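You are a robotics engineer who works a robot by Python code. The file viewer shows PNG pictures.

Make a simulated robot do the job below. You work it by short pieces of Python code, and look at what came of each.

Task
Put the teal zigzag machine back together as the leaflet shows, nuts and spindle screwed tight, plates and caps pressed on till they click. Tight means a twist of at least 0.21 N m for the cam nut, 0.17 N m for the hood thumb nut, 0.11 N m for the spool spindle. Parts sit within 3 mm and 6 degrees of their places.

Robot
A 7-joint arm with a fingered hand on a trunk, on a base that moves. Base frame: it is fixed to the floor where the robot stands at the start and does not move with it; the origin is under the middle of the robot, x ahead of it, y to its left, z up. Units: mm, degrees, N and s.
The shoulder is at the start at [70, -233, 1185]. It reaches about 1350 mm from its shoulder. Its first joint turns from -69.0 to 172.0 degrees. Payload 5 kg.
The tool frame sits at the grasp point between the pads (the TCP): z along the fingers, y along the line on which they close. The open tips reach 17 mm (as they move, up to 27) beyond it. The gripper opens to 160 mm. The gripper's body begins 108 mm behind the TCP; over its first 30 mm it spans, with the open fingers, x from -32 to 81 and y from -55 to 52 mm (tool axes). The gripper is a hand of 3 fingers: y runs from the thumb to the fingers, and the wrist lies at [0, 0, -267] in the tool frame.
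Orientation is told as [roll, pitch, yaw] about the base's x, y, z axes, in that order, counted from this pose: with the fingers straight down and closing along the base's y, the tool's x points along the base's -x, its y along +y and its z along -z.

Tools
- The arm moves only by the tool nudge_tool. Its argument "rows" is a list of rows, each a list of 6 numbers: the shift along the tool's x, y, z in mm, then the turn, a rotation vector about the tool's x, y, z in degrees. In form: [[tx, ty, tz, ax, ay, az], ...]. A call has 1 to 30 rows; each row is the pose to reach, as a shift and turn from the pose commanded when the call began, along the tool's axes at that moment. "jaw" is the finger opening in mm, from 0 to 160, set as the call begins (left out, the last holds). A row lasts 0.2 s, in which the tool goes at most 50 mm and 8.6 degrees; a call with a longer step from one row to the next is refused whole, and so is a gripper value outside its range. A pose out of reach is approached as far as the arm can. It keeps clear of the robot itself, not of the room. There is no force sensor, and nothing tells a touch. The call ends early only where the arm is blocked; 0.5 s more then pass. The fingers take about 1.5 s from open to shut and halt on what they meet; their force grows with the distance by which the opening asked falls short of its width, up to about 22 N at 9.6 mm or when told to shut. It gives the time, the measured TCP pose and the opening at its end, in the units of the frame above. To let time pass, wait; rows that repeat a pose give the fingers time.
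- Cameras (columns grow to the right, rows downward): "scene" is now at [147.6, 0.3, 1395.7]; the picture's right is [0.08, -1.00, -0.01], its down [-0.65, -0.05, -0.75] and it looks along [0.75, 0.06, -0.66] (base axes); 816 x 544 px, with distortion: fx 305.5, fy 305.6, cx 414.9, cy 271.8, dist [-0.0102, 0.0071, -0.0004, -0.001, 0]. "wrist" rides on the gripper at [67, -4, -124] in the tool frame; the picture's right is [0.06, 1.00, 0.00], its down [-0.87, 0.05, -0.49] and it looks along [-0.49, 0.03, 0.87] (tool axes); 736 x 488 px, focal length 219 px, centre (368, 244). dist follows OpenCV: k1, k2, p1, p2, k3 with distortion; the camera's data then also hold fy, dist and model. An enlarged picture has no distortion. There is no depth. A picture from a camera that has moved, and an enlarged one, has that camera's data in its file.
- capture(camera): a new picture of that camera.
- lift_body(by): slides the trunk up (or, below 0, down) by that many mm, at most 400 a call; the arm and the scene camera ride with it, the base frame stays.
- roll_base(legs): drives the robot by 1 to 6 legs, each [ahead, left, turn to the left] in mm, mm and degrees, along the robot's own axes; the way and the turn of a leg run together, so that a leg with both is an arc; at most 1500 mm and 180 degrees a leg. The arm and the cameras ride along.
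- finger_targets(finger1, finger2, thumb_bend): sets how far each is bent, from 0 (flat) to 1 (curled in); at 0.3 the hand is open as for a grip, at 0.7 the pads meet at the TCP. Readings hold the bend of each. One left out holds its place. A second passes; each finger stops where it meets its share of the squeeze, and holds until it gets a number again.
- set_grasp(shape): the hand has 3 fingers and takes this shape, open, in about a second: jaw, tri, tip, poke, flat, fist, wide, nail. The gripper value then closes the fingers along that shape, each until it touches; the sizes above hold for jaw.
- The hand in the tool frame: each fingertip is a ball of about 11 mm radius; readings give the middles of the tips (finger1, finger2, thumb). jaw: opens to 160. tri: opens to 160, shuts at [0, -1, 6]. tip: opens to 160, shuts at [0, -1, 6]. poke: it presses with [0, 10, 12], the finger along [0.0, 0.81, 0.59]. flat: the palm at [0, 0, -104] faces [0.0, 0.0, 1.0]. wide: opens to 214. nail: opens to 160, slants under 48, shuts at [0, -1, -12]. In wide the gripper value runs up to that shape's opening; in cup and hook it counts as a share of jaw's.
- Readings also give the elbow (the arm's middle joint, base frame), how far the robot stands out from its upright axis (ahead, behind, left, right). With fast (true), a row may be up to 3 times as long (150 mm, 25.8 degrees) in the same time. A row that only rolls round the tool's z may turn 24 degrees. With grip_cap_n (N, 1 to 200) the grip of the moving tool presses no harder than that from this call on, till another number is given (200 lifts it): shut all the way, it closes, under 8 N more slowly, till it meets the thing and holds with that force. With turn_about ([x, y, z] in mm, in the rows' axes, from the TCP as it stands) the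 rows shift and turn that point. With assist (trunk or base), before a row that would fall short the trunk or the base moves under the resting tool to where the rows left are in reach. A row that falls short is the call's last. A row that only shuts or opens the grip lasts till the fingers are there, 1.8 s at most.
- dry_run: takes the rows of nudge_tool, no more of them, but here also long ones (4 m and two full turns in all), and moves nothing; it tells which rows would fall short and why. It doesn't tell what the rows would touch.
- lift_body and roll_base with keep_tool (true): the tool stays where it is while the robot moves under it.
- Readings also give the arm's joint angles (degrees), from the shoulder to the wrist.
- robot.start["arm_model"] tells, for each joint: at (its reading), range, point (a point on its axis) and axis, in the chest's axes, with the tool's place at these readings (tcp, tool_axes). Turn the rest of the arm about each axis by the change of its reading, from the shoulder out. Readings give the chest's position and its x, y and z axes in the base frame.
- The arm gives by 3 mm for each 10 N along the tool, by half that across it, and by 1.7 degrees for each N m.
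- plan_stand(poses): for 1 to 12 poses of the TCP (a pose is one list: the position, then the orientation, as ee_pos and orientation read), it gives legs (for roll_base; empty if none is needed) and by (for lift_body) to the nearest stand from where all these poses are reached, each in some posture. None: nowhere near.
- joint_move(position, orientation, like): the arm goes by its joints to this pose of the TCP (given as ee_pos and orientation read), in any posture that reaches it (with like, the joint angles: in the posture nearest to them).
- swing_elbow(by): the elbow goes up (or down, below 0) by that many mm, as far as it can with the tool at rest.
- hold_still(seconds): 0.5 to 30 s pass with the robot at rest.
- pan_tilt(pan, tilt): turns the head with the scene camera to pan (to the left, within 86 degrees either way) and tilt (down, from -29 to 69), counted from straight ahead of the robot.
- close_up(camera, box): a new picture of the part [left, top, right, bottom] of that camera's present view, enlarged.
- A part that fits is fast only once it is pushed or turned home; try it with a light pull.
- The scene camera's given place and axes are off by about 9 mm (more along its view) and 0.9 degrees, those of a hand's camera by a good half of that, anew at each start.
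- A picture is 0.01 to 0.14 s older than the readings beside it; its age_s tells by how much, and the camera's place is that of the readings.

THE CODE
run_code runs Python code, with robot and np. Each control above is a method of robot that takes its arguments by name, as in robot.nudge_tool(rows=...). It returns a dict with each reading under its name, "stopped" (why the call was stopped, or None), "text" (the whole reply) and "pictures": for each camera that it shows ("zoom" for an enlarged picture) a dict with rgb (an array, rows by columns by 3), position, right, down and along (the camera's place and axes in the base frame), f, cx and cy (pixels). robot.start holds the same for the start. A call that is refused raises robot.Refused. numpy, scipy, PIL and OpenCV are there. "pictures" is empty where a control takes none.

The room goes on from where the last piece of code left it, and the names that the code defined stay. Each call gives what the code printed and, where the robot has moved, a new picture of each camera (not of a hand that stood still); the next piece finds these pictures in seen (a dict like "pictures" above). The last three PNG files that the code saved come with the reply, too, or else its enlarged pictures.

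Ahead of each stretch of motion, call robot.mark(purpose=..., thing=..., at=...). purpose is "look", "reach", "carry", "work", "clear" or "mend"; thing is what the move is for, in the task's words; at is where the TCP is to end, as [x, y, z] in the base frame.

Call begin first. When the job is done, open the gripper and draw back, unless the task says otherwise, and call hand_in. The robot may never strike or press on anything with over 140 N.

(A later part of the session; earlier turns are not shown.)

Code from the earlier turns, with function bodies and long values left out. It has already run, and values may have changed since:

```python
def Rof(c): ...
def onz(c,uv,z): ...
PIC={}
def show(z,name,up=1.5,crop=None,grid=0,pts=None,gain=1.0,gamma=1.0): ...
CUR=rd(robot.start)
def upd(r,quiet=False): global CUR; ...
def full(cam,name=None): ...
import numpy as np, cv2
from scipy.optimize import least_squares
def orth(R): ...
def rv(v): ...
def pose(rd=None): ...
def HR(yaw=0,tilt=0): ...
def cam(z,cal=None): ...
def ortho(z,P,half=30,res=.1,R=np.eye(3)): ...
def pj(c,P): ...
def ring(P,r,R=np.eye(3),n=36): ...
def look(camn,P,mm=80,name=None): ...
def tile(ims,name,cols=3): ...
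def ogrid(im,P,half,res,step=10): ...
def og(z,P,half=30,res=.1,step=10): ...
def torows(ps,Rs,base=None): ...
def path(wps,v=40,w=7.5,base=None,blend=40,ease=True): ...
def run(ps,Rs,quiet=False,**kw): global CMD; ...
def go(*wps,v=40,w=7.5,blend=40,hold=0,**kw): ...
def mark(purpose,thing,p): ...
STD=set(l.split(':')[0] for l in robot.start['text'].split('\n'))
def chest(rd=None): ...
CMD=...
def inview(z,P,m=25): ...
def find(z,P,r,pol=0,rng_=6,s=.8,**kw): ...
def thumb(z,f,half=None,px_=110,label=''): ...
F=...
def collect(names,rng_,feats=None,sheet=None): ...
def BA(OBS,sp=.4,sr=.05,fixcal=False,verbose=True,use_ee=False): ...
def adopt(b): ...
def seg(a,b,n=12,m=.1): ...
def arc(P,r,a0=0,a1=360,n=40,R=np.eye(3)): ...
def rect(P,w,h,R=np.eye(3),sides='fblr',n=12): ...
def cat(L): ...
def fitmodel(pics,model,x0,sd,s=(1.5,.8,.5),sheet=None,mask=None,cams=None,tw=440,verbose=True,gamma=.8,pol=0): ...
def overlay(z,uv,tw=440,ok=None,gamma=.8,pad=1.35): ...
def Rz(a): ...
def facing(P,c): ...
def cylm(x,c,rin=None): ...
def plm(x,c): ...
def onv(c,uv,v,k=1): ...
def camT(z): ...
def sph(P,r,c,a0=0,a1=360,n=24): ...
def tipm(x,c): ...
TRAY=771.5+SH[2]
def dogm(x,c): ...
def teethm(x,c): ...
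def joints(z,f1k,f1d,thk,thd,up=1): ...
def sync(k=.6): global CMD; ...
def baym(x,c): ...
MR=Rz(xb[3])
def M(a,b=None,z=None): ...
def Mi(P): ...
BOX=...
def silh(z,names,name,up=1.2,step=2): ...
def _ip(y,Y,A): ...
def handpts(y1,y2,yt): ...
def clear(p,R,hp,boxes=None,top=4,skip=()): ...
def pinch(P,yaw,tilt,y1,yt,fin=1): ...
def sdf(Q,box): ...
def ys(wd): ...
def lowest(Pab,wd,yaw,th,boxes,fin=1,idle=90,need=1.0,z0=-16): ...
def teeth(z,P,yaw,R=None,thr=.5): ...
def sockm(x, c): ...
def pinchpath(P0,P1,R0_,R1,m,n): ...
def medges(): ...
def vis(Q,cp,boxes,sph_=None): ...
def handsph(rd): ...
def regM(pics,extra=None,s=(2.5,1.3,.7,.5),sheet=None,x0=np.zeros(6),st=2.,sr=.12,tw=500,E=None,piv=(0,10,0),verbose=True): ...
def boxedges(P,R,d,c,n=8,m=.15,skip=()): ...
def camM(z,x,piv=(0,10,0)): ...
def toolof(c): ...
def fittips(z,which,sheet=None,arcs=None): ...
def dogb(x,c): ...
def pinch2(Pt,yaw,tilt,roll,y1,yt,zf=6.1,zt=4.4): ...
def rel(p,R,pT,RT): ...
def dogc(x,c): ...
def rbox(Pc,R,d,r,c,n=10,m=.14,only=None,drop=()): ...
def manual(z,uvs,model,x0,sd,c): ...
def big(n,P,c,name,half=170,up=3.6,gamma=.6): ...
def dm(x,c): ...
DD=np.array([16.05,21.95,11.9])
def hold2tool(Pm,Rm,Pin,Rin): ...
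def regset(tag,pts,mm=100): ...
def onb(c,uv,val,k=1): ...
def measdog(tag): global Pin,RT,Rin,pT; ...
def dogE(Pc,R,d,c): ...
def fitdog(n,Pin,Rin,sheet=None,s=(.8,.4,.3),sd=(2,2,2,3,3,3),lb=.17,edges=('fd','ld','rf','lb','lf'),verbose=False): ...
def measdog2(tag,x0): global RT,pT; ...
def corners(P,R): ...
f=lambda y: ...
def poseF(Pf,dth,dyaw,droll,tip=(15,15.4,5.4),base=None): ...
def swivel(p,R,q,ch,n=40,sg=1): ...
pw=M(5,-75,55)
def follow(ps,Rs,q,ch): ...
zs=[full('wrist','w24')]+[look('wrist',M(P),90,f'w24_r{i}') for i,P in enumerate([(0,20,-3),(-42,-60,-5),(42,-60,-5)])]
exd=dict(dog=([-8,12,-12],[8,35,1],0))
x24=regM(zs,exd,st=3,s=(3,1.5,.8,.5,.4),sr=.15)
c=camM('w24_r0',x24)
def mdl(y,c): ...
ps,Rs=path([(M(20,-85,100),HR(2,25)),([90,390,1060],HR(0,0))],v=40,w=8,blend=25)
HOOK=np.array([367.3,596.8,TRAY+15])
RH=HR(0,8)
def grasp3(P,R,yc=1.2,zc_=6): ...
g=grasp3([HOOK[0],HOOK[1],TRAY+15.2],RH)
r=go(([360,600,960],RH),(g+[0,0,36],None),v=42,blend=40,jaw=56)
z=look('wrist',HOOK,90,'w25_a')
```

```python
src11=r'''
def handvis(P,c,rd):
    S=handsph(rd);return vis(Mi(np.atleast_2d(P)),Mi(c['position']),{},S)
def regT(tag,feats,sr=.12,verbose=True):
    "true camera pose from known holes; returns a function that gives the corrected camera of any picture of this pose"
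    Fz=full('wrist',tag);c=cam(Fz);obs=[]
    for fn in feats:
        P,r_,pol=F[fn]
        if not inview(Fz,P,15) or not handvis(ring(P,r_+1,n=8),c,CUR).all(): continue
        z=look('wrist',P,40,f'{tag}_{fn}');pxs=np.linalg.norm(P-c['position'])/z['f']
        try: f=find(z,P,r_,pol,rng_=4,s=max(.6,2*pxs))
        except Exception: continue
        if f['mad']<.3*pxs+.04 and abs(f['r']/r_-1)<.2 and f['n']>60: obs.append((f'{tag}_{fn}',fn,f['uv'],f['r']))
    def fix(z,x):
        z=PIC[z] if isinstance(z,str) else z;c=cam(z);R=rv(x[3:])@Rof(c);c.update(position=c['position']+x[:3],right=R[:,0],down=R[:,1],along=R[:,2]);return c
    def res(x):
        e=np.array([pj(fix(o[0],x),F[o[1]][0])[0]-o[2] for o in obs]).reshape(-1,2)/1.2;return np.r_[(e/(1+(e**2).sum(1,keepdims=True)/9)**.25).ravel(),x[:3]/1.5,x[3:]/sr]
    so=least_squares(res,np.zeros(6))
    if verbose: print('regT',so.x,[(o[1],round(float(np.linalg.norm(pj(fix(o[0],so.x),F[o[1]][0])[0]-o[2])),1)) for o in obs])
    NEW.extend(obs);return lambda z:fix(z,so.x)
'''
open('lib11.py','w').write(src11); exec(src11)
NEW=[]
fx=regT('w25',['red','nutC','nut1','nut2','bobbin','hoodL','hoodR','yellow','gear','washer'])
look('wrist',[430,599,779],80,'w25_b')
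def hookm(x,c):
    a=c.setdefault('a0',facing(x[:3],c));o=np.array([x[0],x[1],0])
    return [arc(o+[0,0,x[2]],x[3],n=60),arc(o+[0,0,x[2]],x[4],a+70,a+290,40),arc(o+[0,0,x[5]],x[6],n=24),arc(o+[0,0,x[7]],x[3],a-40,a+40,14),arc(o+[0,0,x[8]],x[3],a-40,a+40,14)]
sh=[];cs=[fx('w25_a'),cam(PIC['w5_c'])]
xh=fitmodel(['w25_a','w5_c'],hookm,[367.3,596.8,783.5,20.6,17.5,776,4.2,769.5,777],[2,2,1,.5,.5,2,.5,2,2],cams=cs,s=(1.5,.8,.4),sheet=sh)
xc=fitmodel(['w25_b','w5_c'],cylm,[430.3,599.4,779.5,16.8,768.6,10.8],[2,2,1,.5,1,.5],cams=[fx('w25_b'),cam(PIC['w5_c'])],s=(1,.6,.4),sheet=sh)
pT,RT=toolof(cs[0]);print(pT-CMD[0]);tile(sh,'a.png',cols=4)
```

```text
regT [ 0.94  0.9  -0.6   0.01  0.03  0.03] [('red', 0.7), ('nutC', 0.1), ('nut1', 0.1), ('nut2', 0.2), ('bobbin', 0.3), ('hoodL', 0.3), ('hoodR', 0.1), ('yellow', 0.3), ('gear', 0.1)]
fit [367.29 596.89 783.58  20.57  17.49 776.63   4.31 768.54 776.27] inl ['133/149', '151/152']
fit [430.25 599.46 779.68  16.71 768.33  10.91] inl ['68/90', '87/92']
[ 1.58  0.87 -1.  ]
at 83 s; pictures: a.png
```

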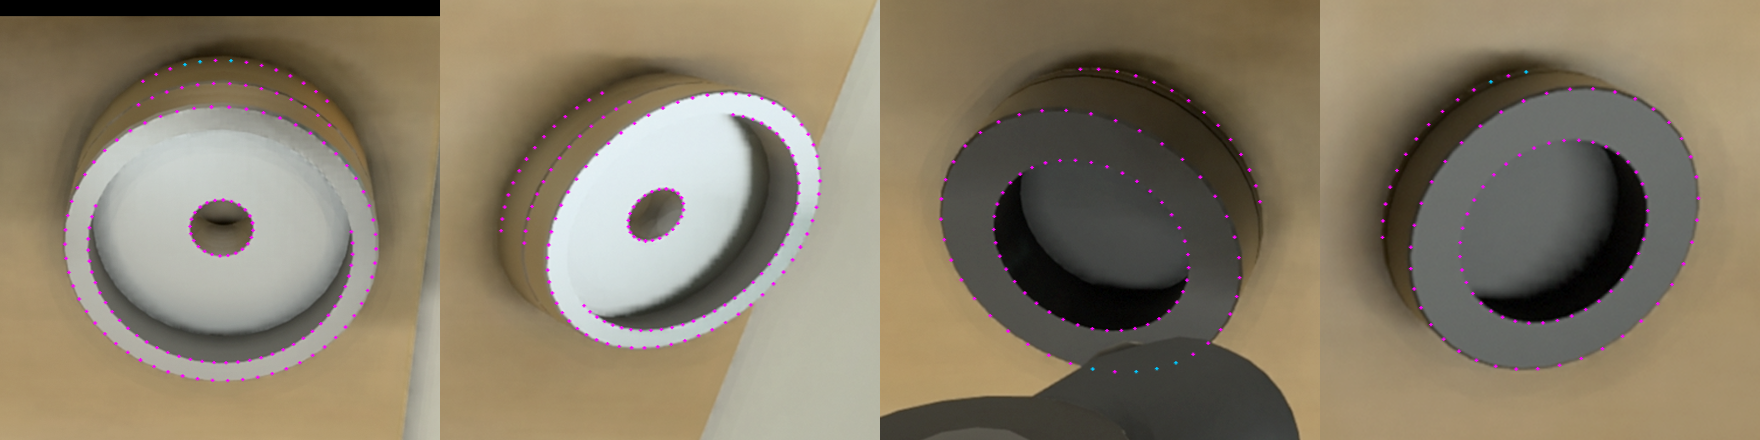

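```python
HOOK=np.array([xh[0],xh[1],xh[2]])
g0=grasp3([HOOK[0],HOOK[1],TRAY+15.3],RH,yc=-1.2);g1=grasp3([HOOK[0],HOOK[1],TRAY+15.3],RH,yc=0.8)
c0_,Rc=rel(g0,RH,pT,RT);c1_,_=rel(g1,RH,pT,RT)
mark('reach','hook',g0)
r=run([c0_+[0,0,30],c0_+[0,0,20],c0_+[0,0,10],c0_+[0,0,3],c0_],[Rc]*5,jaw=46.5)
za=look('wrist',HOOK,90,'w26_a')
r=run([c1_,c1_],[Rc]*2,jaw=0);print(CUR['bend'])
zb=look('wrist',HOOK,90,'w27_a')
tile([(255*(z['rgb']/255.)**.7).astype(np.uint8) for z in(za,zb)],'a.png')
```

```text
t 83.9 stop None T [367.28 595.67 789.6 ] ori [0.0, -8.1, 31.7] w 47.3 tips [[14.9, 34.5, 5.5], [-14.9, 33.4, 6.1], [-0.1, -34.5, 5.4]] q [100.8, 51.4, -122.7, 101.4, -59.6, -4.4, 48.3] elb [ 627.44  253.64 1332.7 ]
  err [ 2.78  0.4  -1.21] [-0.04 -0.01  0.09]
t 84.8 stop None T [368.6  595.33 790.2 ] ori [0.0, -8.2, 31.7] w 34.6 tips [[15.2, 28.4, 5.9], [-14.1, 27.6, 6.1], [-0.1, -30.1, 5.2]] q [100.9, 51.5, -122.7, 101.4, -59.6, -4.4, 48.2] elb [ 626.41  258.27 1328.2 ]
  err [ 2.09  0.06 -0.61] [ 0.06 -0.01  0.09]
[0.61, 0.61, 0.61]
at 85 s; pictures: scene, wrist, a.png
```

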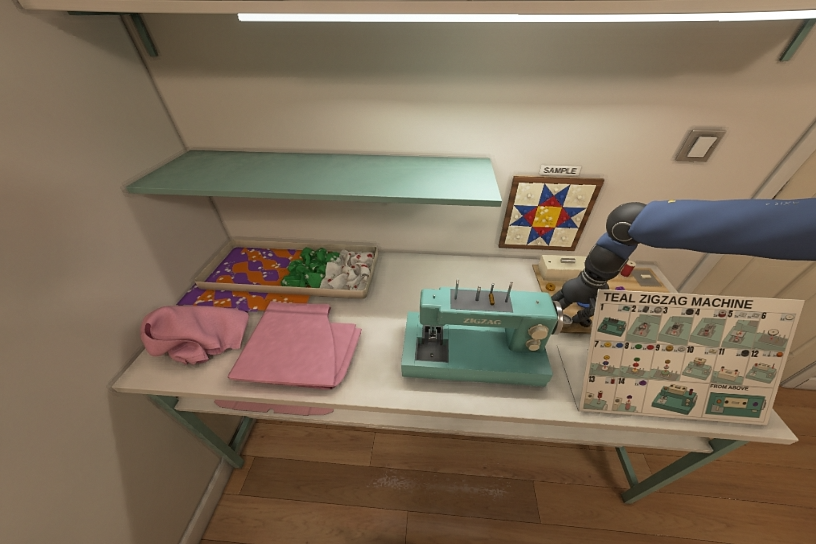

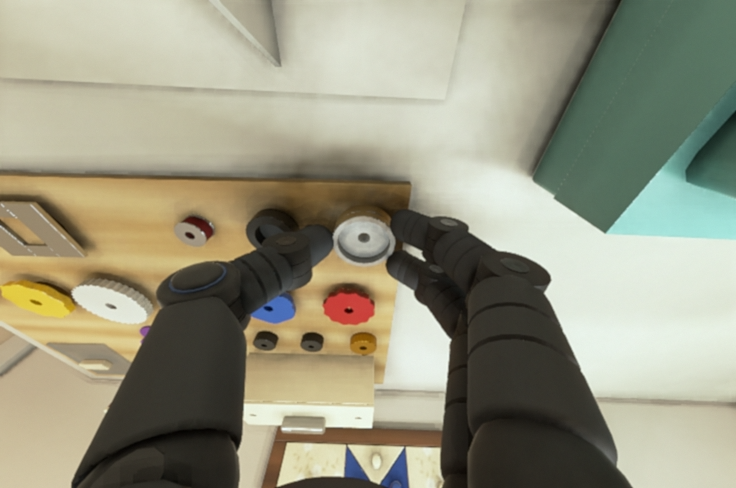

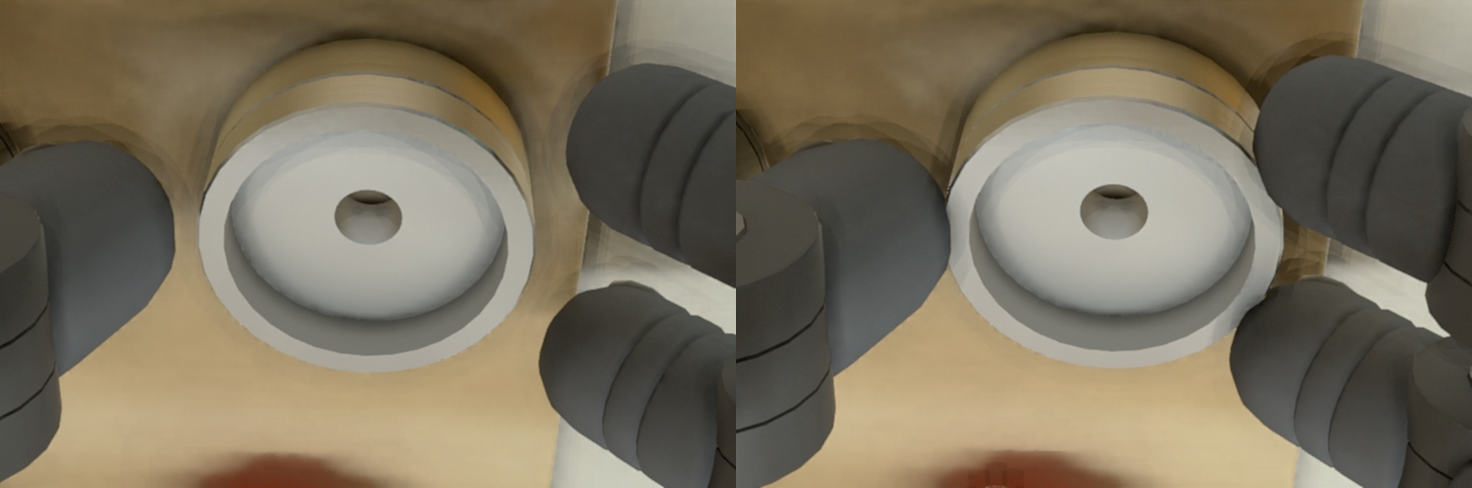

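```python
src12=r'''
def tipsph(rd):
    tp=rd['fingertips'];return handpts(tp[0][1],tp[1][1],-tp[2][1])[0]
def rings_model(rings,P0,R0):
    "rings: (r, depth under the top, kind) kind: a all round, n near side, f far side"
    def m(y,c):
        P=P0+R0@y[:3];R=R0@rv([y[3],y[4],0]);a=c.setdefault('a0',np.degrees(np.arctan2(*(R0.T@(c['position']-P0))[1::-1])));L=[]
        for r_,d,k in rings:
            a0,a1,n={'a':(0,360,60 if r_>8 else 28),'n':(a-45,a+45,14),'f':(a+75,a+285,36)}[k];L.append(arc(P-R[:,2]*d,r_,a0,a1,n,R))
        return L
    return m
def inhand(z,rings,P0,R0,sheet=None,s=(2,1,.5,.35),sd=(3,3,3,4,4),verbose=True):
    z=PIC[z] if isinstance(z,str) else z;c=camT(z);S=tipsph(z['rd'])
    y=fitmodel([z],rings_model(rings,P0,R0),np.zeros(5),sd,s=s,cams=[c],sheet=sheet,mask=lambda P,c:vis(P,c['position'],{},S),verbose=verbose)
    return P0+R0@y[:3],R0@rv([y[3],y[4],0])
def lookT(Pt,mm,name):
    p,R=pose();return look('wrist',p+R@np.array(Pt),mm,name)
def tiltof(R): 
    return np.degrees(np.arctan2(R[:2,2],R[2,2]))
'''
open('lib12.py','w').write(src12); exec(src12)
HR_=[(20.6,0,'a'),(17.5,0,'f'),(4.3,7,'a'),(20.6,7.3,'n')]
Pin=RH.T@(HOOK-g1);Rin=RH.T.copy()
mark('carry','hook',M(0,-35,12))
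r=go((CMD[0]+[0,0,25],None),v=9)
lookT(Pin,80,'w28_a');sh=[]
Pa,Ra=inhand('w27_a',HR_,Pin,Rin,sh);Pb,Rb=inhand('w28_a',HR_,Pa,Ra,sh);print(Pa,tiltof(RH@Ra),Pb,tiltof(RH@Rb));tile(sh,'a.png')
```

```text
t 86.3 stop None T [369.46 595.39 815.8 ] ori [0.0, -8.2, 31.7] w 30.3 tips [[14.8, 27.3, 7.3], [-15.0, 23.8, 5.9], [-0.4, -25.3, 3.4]] q [102.5, 52.1, -121.7, 102.2, -61.7, -3.5, 48.5] elb [ 631.06  250.94 1339.3 ]
  err [ 2.95  0.12 -0.01] [ 0.06 -0.01  0.09]
fit [-1.2   0.78 -0.38 -0.33 -0.25] inl ['119/122']
fit [-0.19  0.22 -0.69 -0.73  3.31] inl ['26/53']
[-0.67  2.    6.78] [-0.25  0.33] [-0.8   2.19  7.49] [3.06 1.06]
at 86 s; pictures: scene, wrist, a.png
```

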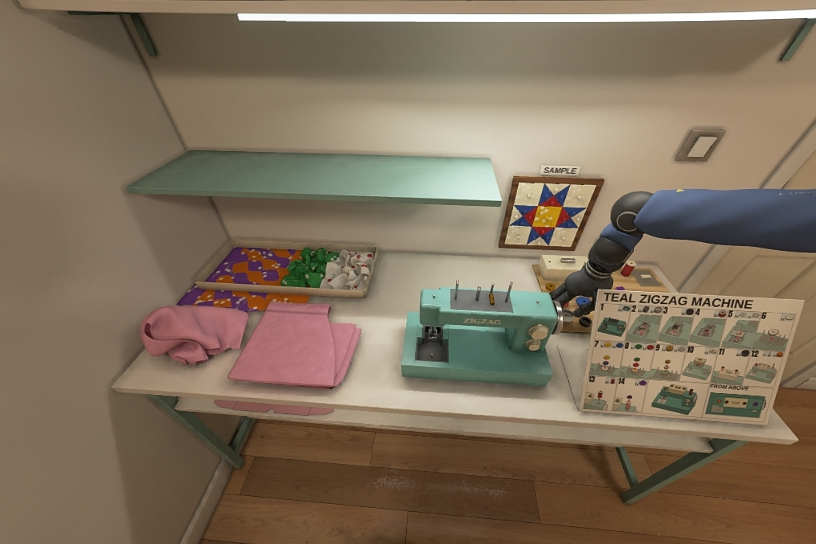

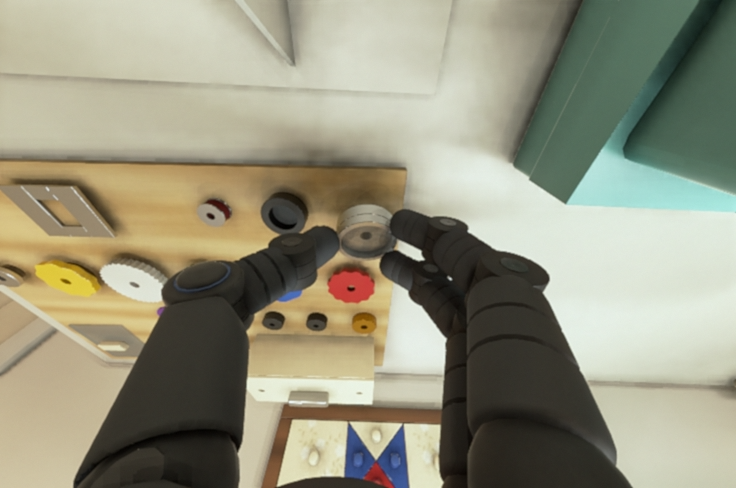

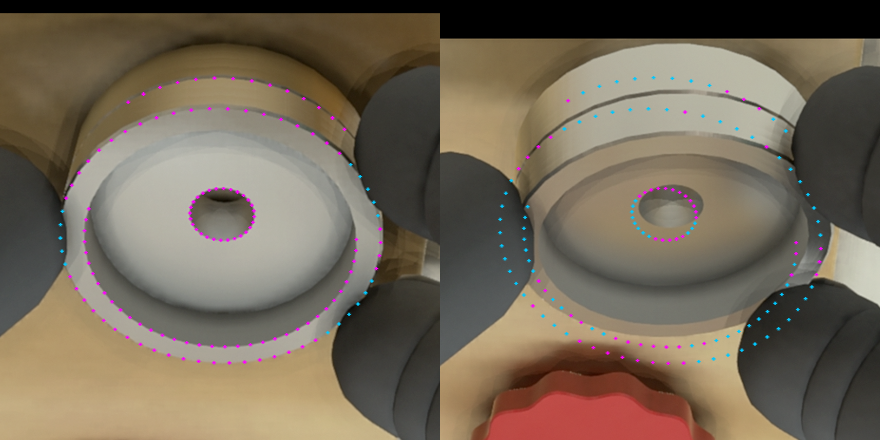

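```python
sh=[];Pb,Rb=inhand('w28_a',HR_,Pa+[0,1,2],Ra@rv([-14,-3,0]),sh,s=(3,2,1,.5));print(Pb,tiltof(RH@Rb));tile(sh,'a.png')
low=(ring(Pb-Rb[:,2]*15,20.6,Rb)@RH.T)[:,2].min()+CMD[0][2]-1;print('lowest',low-TRAY)
```

```text
fit [-1.21  1.4  -0.51  2.04 -2.65] inl ['79/99']
[-1.75  4.18  9.85] [-6.02 12.32]
lowest 17.31624619837089
at 86 s; pictures: a.png
```

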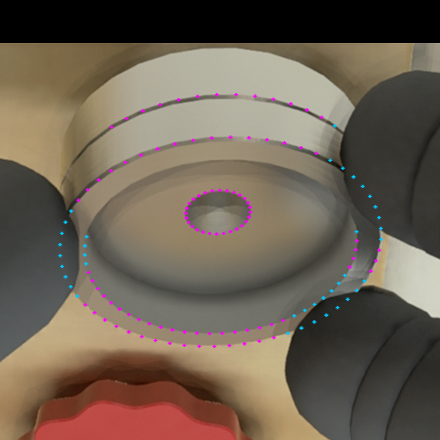

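```python
mark('mend','hook',CMD[0]-[0,0,22])
r=go((CMD[0]+[1,1.5,-22],None),v=9,quiet=True)
r=run([CMD[0]],[CMD[1]],jaw=47)
fx=regT('w29',['red','nutC','nut1','nut2','bobbin','hoodL','hoodR','yellow','gear']);z=look('wrist',HOOK,90,'w29_a');c=fx(z);pT,RT=toolof(c)
def ontray(z,c,rings,P0,s=(3,1.5,.7,.4),sheet=None,sd=(4,4,.6,.3,.3)):
    y=fitmodel([z],rings_model(rings,np.array(P0,float),np.eye(3)),np.zeros(5),sd,s=s,cams=[c],sheet=sheet,mask=lambda P,c:handvis(P,c,z['rd']));return np.array(P0)+y[:3]
sh=[];H2=ontray(z,c,HR_,HOOK+[-1,1,0],sheet=sh);print(H2,pT,pT-CMD[0]);sh.append(og(z,[352,597,TRAY],25,.114,5) if 0 else None);sh.pop()
print('tray edge',[onz(c,uv,TRAY) for uv in pj(c,np.array([[346,580,TRAY],[344,615,TRAY]]))])
tile(sh+[ogrid(ortho(z,[355,597,TRAY],28,.127),[355,597,TRAY],28,.127,5)],'a.png')
```

```text
t 88.6 stop None T [369.41 597.41 792.6 ] ori [0.0, -8.2, 31.7] w 47.4 tips [[15.2, 34.1, 6.7], [-15.2, 33.4, 5.9], [0.0, -36.3, 5.2]] q [101.6, 51.4, -123.2, 101.2, -59.6, -3.8, 48.1] elb [ 626.77  255.23 1331.8 ]
  err [ 1.9   0.64 -1.21] [ 0.06 -0.01  0.09]
regT [-0.37 -0.22 -0.54  0.01 -0.07  0.01] [('red', 0.6), ('nutC', 0.1), ('nut1', 0.2), ('nut2', 0.2), ('bobbin', 0.6), ('hoodL', 0.3), ('yellow', 0.5), ('gear', 0.1)]
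fit [ 2.09  1.67 -0.01 -0.09 -0.16] inl ['131/134']
[368.39 599.56 783.56] [371.1  598.04 792.15] [ 3.59  1.27 -1.66]
tray edge [array([346.  , 580.  , 768.57]), array([344.  , 615.  , 768.57])]
at 89 s; pictures: scene, wrist, a.png
```

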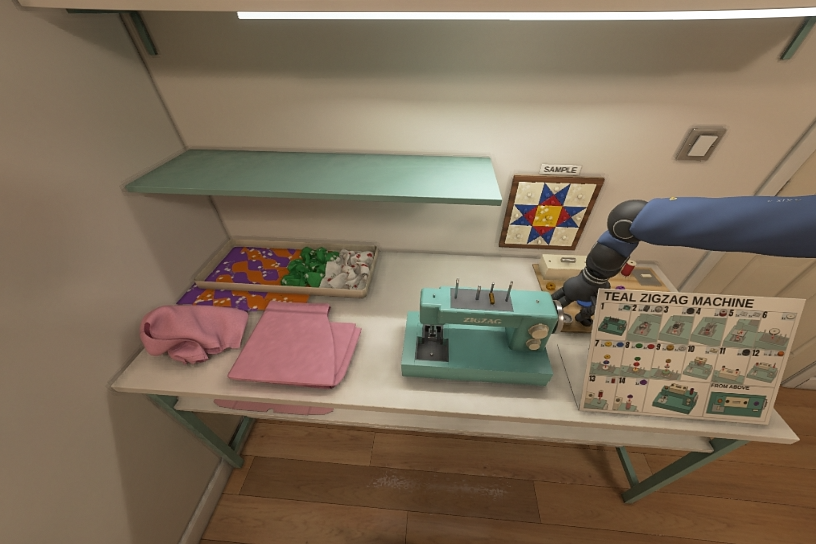

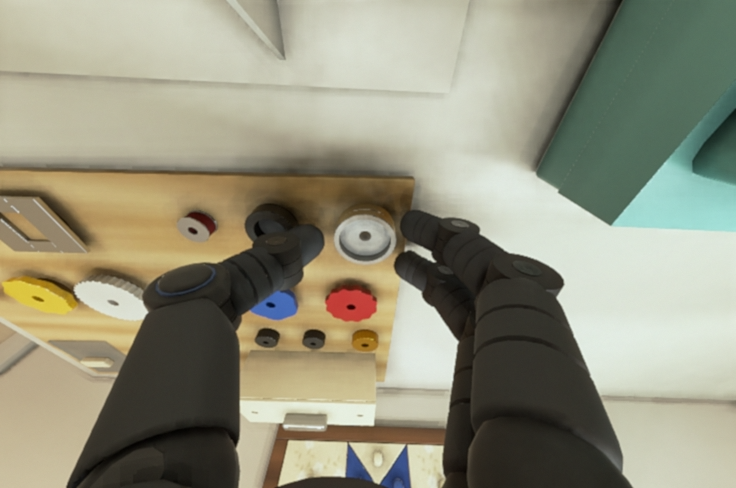

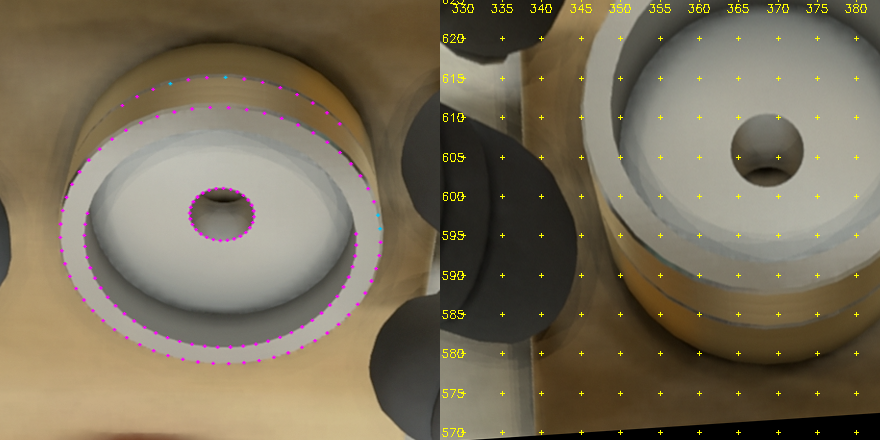

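```python
def adoptpose(pT,RT):
    global CMD
    CMD=(np.array(pT),orth(RT))
adoptpose(pT,RT)
R0_=HR(0,0);g=np.array([H2[0]-0.2,H2[1],TRAY+18.7])
mark('mend','hook',g)
r=go((g+[0,0,2.5],R0_),(g,R0_),v=4,w=5,blend=0,quiet=True)
r=run([g+[.6,0,0]]*2,[R0_]*2,jaw=0,grip_cap_n=8)
lookT([0,1,4],80,'w30_a')
mark('carry','hook',M(0,-35,12))
r=go((CMD[0]+[0,0,24],None),v=8)
lookT([0,1,4],80,'w31_a');sh=[]
Pa,Ra=inhand('w30_a',HR_,np.array([0,.8,3.7]),R0_.T,sh);Pb,Rb=inhand('w31_a',HR_,Pa,Ra,sh);print(Pa,tiltof(R0_@Ra),Pb,tiltof(R0_@Rb));tile(sh,'a.png')
```

```text
t 91.1 stop None T [367.22 598.06 787.4 ] ori [-0.2, 0.0, 31.4] w 33.1 tips [[14.6, 24.3, 5.1], [-14.6, 24.2, 6.1], [1.0, -31.2, 5.4]] q [100.8, 47.1, -123.0, 94.9, -64.6, 4.7, 47.0] elb [ 600.09  288.19 1333.2 ]
  err [-1.56 -1.5   0.13] [-0.  -0.2 -0.2]
t 92.4 stop None T [368.49 598.21 811.7 ] ori [-0.2, 0.0, 31.4] w 32.8 tips [[14.6, 24.3, 5.1], [-14.6, 24.2, 6.1], [1.0, -31.2, 5.4]] q [102.3, 47.7, -122.2, 95.7, -66.5, 5.5, 47.1] elb [ 602.05  281.47 1345.1 ]
  err [-0.29 -1.35  0.43] [-0.  -0.2 -0.2]
fit [ 1.08  0.48  0.19 -0.38 -0.14] inl ['100/107']
fit [ 0.33  0.08 -0.17 -0.89  0.17] inl ['93/106']
[-0.48 -0.28  3.51] [-0.14  0.38] [-0.55 -0.61  3.69] [0.03 1.26]
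at 92 s; pictures: scene, wrist, a.png
```

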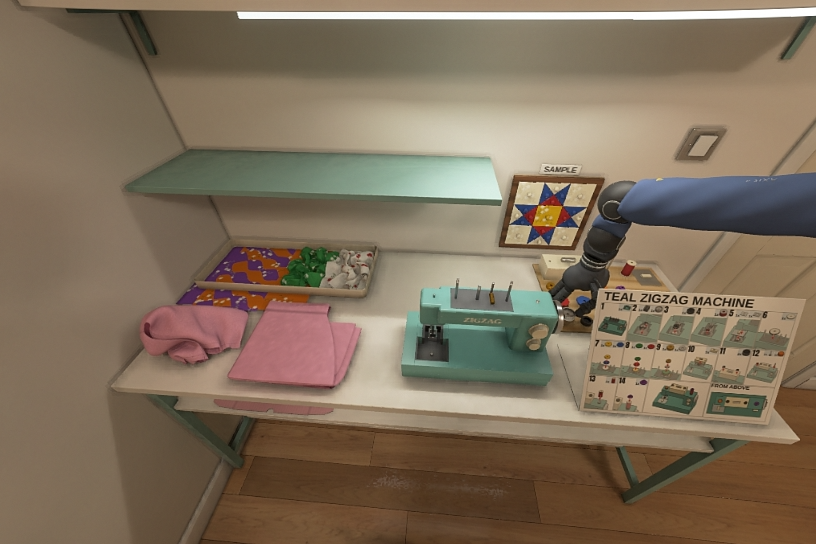

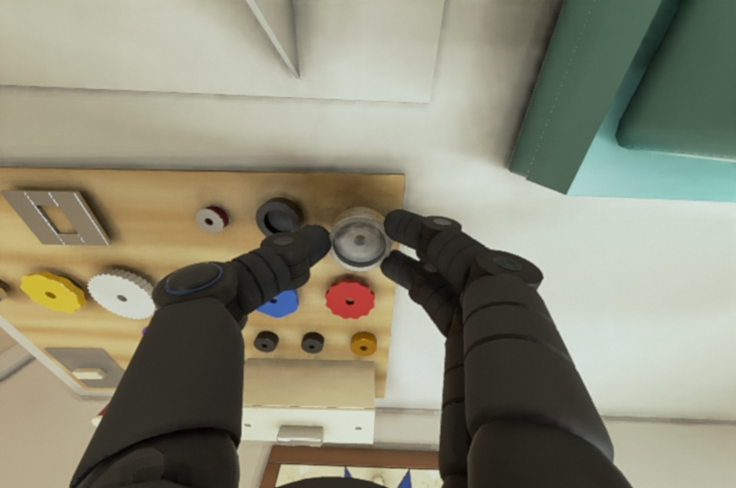

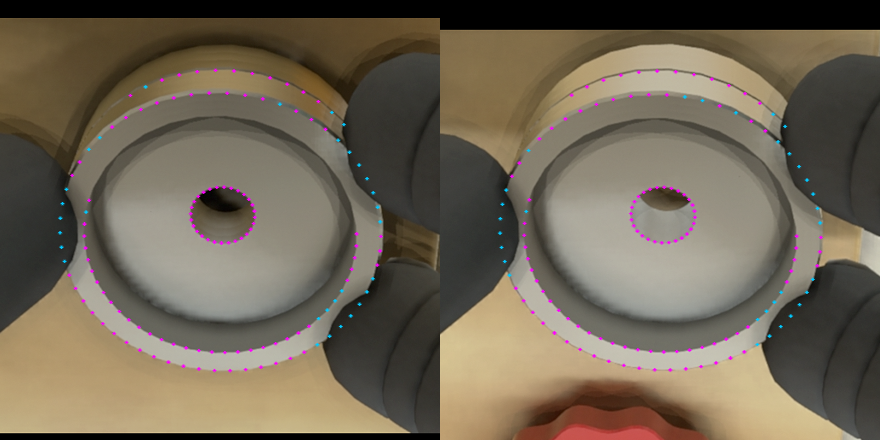

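```python
Pin,Rin=Pb,Rb
RB=HR(-7,10.5);hp3=handpts(24.3,24.3,31.2)
for z_ in np.arange(16,10,-1.): print(z_,clear(M(0,-36,z_),RB,hp3,top=3))
pre=M(0,-46,45)
ps,Rs=path([([362,605,930],None),([280,590,1060],None),([120,430,1065],HR(-3,4)),(M(10,-80,200),RB),(pre,RB)],v=45,blend=55)
print(min(clear(p,R,hp3,top=1)[0] for p,R in zip(ps,Rs)),len(ps));print(np.array(ps).round()[3:16:2])
r=run(ps,Rs);sync()
za=lookT([0,0,6],80,'w32_a');zb=look('wrist',M(0,-35,-20),110,'w32_b');zs=look('scene',M(0,-35,-10),70,'s32_a')
tile([(255*(z['rgb']/255.)**.7).astype(np.uint8) for z in(zb,zs)],'a.png')
```

```text
16.0 [(4.6, 'thtip', 'bedR'), (5.6, 'f1tip', 'lL'), (6.1, 'f1d', 'bedL')]
15.0 [(3.9, 'thtip', 'bedR'), (5.0, 'f1tip', 'lL'), (5.3, 'f1d', 'bedL')]
14.0 [(3.2, 'thtip', 'bedR'), (4.5, 'f1d', 'bedL'), (4.5, 'f1tip', 'lL')]
13.0 [(2.5, 'thtip', 'lR'), (3.7, 'f1d', 'bedL'), (3.9, 'f1tip', 'lL')]
12.0 [(1.7, 'thtip', 'lR'), (2.9, 'f1d', 'lL'), (3.4, 'f1tip', 'lL')]
11.0 [(0.9, 'thtip', 'lR'), (2.2, 'f1d', 'lL'), (2.9, 'thd', 'bedR')]
(6.3, 'f2d', 'head') 20
[[ 342.  601.  959.]
 [ 296.  591. 1030.]
 [ 241.  551. 1061.]
 [ 179.  489. 1063.]
 [ 115.  434. 1060.]
 [  39.  401. 1039.]
 [ -13.  389.  992.]]
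t 96.8 stop None T [-28.91 414.28 865.9 ] ori [0.0, -10.5, 24.5] w 32.7 tips [[14.6, 24.3, 5.1], [-14.6, 24.2, 6.1], [1.0, -31.2, 5.4]] q [106.1, 16.3, -116.8, 124.4, -67.3, -9.2, 112.2] elb [ 332.39  416.25 1414.5 ]
  err [-2.53 -0.51 -0.46] [ 0.  -0.  -0.1]
at 97 s; pictures: scene, wrist, a.png
```

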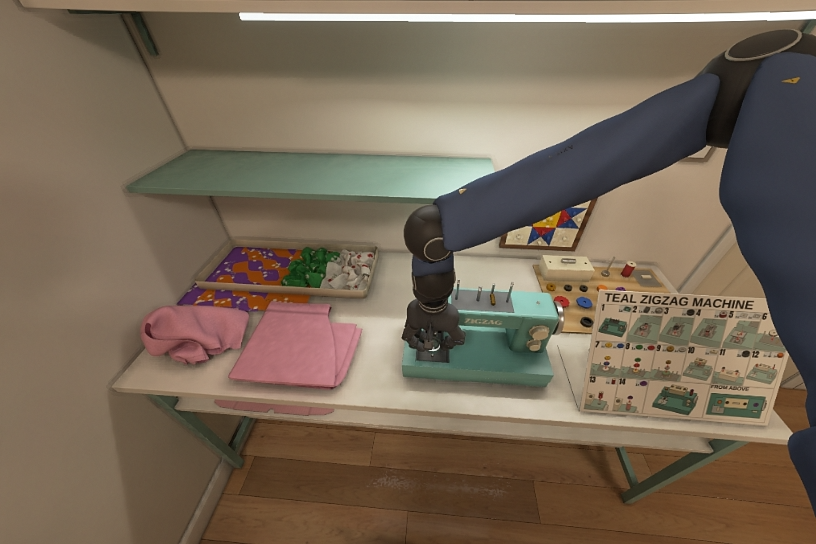

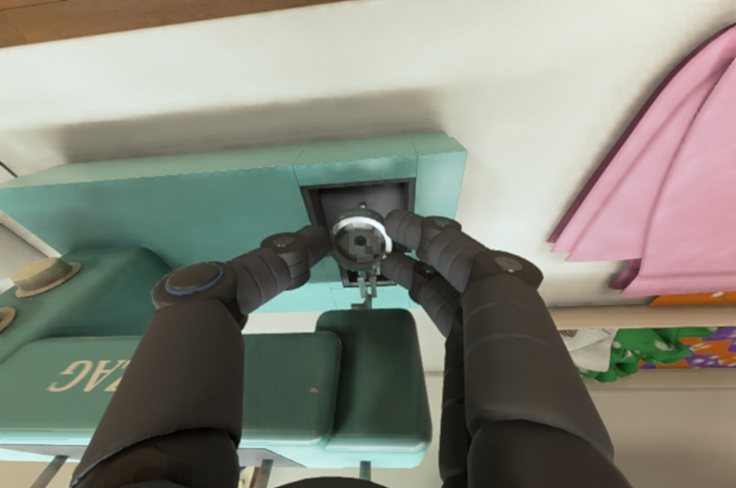

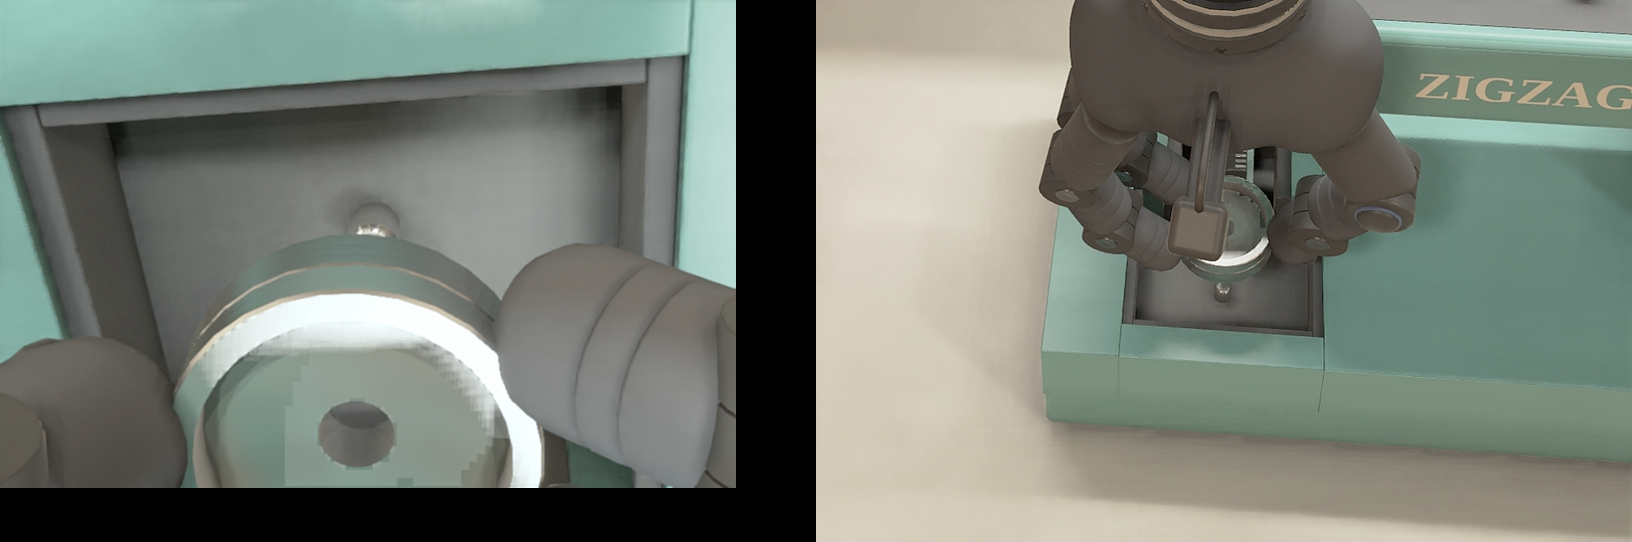

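```python
def regbay(tag,extra=None,hold=None,sheet=None):
    zs=[full('wrist',tag)]+[look('wrist',M(P),95,f'{tag}_r{i}') for i,P in enumerate([(-38,-70,-3),(38,-70,-3),(0,25,-3)])]
    ex=dict(extra or {})
    if hold is not None:
        p,R=pose();q=Mi(p+R@hold[0]);ex['held']=(q-[hold[1],hold[1],hold[2]+3],q+[hold[1],hold[1],3],0)
    return regM(zs,ex,st=3,s=(3,1.5,.8,.5,.4),sr=.15,sheet=sheet,tw=420)
BOX['dog']=([-8,12.4,-12],[8,34.4,0.3],0)
sh=[];x32=regbay('w32',hold=(Pin,21,15))
Pin,Rin=inhand('w32_a',HR_,Pin,Rin,sh);print(Pin,tiltof(R0_@Rin))
views=[('s1_bay',regM(['s1_bay'],verbose=False)),('s2_bay',regM(['s2_bay'],verbose=False)),('s10_bay',regM(['s10_bay'],verbose=False)),('w32_b',x32)]
def pinm(x,c):
    a=c.setdefault('a0',facing(M(0,-35,0),c));L=[arc(M(x[0],x[1],x[2]),x[3],a-80,a+80,14)]
    e=np.array([-np.sin(np.radians(a)),np.cos(np.radians(a)),0])
    if c['cam']=='scene': L+=[arc(M(x[0],x[1],x[4]),x[5],n=20)]+[seg(M(x[0],x[1],x[2])+s*e*x[3],M(x[0],x[1],x[4]-2)+s*e*x[3],6) for s in(-1,1)]
    return L
xpn=fitmodel([v[0] for v in views],pinm,[0,-35.3,-30.2,4,-21.5,2.7],[1,1,1,.5,1,.5],s=(1,.6,.4),cams=[camM(*v) for v in views],sheet=sh,tw=330)
tile(sh,'a.png',cols=5)
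```

```text
Traceback (most recent call last):
  File "code90", line 9, in <module>
    sh=[];x32=regbay('w32',hold=(Pin,21,15))
              ~~~~~~^^^^^^^^^^^^^^^^^^^^^^^^
  File "code90", line 7, in regbay
    return regM(zs,ex,st=3,s=(3,1.5,.8,.5,.4),sr=.15,sheet=sheet,tw=420)
ValueError: The truth value of an array with more than one element is ambiguous. Use a.any() or a.all()
at 97 s; pictures: 386_zoom.png, 388_zoom.png, 390_zoom.png
```

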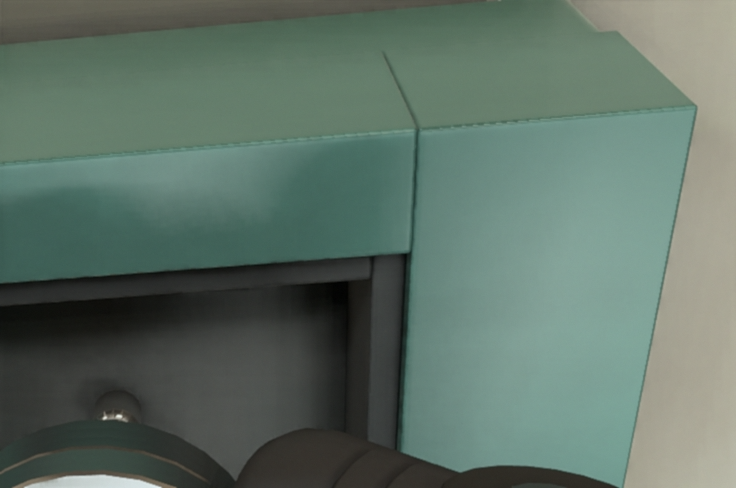

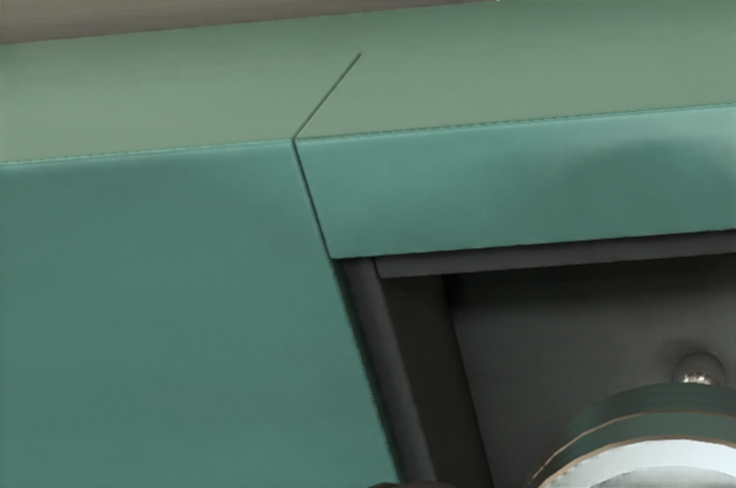

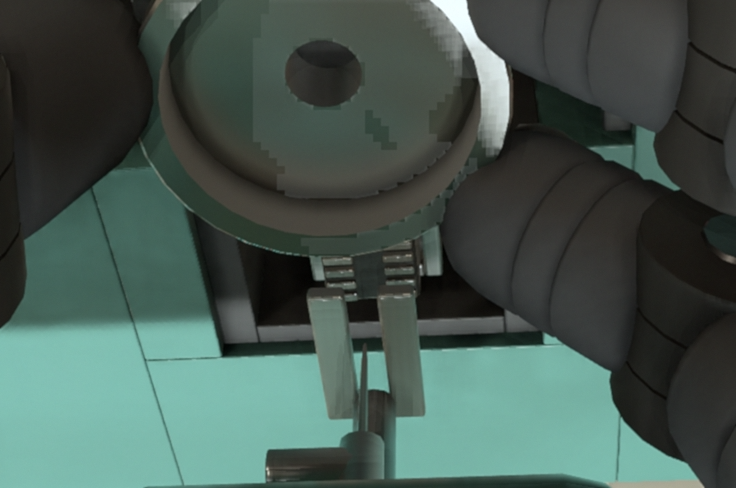

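```python
import inspect
import glob
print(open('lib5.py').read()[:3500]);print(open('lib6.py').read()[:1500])
src13='''
def regbay(tag,extra=None,hold=None,sheet=None):
    zs=[full('wrist',tag)]+[look('wrist',M(P),95,f'{tag}_r{i}') for i,P in enumerate([(-38,-70,-3),(38,-70,-3),(0,25,-3)])]
    ex=dict(extra or {})
    if hold is not None:
        p,R=pose();q=Mi(p+R@hold[0]);ex['held']=(list(q-[hold[1],hold[1],hold[2]+3]),list(q+[hold[1],hold[1],3]),0)
    return regM(zs,ex,st=3,s=(3,1.5,.8,.5,.4),sr=.15,sheet=sheet,tw=420)
'''
exec(src13);open('lib13.py','w').write(src13)
sh=[];x32=regbay('w32',hold=(Pin,21,15),sheet=sh)
print(HR_,Pin,Rin)
Pi_,Ri_=inhand('w32_a',HR_,Pin,Rin,sh);print(Pi_,tiltof(Ri_),tiltof(Rin))
tile(sh,'a.png');show(PIC['w32_b'],'b.png',1.3)
print(BOX)
```

```text
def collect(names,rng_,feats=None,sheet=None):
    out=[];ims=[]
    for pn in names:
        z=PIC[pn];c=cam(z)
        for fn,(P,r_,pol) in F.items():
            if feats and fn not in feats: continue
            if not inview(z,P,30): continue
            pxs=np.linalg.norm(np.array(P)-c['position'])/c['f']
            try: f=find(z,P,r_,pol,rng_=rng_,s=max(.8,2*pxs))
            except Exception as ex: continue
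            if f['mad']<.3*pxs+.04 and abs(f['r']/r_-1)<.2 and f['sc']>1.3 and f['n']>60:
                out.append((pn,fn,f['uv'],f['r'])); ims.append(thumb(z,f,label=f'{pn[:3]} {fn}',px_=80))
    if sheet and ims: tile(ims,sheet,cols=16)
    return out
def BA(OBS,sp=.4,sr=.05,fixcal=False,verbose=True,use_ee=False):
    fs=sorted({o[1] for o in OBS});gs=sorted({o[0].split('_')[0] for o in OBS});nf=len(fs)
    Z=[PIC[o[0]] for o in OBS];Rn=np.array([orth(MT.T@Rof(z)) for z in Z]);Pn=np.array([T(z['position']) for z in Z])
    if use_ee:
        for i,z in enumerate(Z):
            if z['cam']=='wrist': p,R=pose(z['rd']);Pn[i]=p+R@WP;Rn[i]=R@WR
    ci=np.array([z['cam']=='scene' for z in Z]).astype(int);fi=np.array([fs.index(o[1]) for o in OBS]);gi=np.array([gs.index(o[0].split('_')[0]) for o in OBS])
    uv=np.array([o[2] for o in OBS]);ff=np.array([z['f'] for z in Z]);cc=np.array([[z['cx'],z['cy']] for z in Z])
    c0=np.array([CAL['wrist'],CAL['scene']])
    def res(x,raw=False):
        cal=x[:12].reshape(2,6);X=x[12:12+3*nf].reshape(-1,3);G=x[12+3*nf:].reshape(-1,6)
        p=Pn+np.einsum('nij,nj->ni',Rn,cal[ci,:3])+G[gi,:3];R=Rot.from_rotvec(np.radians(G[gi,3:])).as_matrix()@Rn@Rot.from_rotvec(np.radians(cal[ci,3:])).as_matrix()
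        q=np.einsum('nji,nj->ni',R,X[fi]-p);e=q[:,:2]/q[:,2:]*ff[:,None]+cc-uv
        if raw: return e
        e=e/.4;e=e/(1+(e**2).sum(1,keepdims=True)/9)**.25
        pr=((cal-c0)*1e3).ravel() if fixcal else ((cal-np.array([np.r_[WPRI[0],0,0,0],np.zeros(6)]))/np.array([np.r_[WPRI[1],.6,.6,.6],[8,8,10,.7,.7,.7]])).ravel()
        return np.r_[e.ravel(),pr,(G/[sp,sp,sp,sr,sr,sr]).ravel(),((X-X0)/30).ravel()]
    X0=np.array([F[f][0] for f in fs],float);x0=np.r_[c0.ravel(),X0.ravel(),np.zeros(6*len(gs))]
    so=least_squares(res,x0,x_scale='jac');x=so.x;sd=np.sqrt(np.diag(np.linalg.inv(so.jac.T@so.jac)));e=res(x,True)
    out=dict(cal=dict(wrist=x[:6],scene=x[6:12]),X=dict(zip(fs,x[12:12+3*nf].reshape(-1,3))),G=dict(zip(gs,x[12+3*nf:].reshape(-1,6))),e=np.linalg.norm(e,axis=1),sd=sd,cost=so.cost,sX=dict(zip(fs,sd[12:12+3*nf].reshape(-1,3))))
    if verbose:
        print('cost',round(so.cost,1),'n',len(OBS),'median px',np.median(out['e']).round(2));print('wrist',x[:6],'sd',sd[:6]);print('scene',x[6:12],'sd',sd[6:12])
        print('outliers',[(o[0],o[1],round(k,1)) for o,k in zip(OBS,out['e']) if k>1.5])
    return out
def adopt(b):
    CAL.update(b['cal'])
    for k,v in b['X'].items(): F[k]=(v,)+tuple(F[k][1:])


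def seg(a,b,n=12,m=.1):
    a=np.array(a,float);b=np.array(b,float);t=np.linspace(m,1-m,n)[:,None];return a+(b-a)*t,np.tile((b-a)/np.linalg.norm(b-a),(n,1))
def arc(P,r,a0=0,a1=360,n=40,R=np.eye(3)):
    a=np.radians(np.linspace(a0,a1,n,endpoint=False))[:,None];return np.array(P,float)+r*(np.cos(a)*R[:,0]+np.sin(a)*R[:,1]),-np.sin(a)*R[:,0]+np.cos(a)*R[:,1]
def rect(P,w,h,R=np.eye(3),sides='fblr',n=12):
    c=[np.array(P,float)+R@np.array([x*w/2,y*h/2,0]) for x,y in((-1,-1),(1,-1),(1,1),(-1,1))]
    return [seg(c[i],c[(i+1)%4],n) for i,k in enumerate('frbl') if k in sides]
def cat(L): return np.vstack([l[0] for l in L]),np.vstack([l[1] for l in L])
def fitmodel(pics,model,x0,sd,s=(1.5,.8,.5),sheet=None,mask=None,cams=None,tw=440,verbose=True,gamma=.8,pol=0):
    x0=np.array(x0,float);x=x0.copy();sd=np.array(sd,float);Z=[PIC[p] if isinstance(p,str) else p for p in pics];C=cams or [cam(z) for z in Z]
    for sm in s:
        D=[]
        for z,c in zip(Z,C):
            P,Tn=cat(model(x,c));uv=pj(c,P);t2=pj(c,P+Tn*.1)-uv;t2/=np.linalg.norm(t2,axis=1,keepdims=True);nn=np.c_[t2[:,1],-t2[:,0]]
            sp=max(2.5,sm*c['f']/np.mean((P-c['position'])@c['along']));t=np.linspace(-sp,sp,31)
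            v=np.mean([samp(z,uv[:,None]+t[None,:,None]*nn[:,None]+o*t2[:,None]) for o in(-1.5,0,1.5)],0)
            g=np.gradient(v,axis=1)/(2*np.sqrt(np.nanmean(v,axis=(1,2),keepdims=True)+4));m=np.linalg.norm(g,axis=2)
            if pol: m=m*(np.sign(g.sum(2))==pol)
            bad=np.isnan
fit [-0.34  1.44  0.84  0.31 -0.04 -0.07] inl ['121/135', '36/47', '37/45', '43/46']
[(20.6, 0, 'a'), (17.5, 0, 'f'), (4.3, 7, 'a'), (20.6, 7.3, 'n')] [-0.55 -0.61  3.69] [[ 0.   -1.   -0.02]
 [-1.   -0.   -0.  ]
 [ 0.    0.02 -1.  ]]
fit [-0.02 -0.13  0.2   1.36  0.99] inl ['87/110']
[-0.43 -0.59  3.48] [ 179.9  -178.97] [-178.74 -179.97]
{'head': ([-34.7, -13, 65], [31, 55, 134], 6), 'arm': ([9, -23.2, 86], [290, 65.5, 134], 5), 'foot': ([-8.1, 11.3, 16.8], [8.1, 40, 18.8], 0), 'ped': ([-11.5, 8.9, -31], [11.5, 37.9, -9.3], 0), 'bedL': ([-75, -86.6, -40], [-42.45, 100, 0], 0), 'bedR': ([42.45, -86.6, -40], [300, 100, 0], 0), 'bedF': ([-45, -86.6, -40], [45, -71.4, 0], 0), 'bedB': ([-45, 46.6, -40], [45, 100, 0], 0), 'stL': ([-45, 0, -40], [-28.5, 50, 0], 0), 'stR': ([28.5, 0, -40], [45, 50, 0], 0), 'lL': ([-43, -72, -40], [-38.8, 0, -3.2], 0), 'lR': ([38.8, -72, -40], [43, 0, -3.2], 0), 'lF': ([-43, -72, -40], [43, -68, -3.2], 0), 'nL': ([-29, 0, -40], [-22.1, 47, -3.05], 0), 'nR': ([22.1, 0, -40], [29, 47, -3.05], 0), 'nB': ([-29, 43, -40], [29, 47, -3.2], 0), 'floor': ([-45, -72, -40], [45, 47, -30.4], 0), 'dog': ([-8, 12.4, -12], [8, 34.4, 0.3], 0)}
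at 97 s; pictures: a.png, b.png
```

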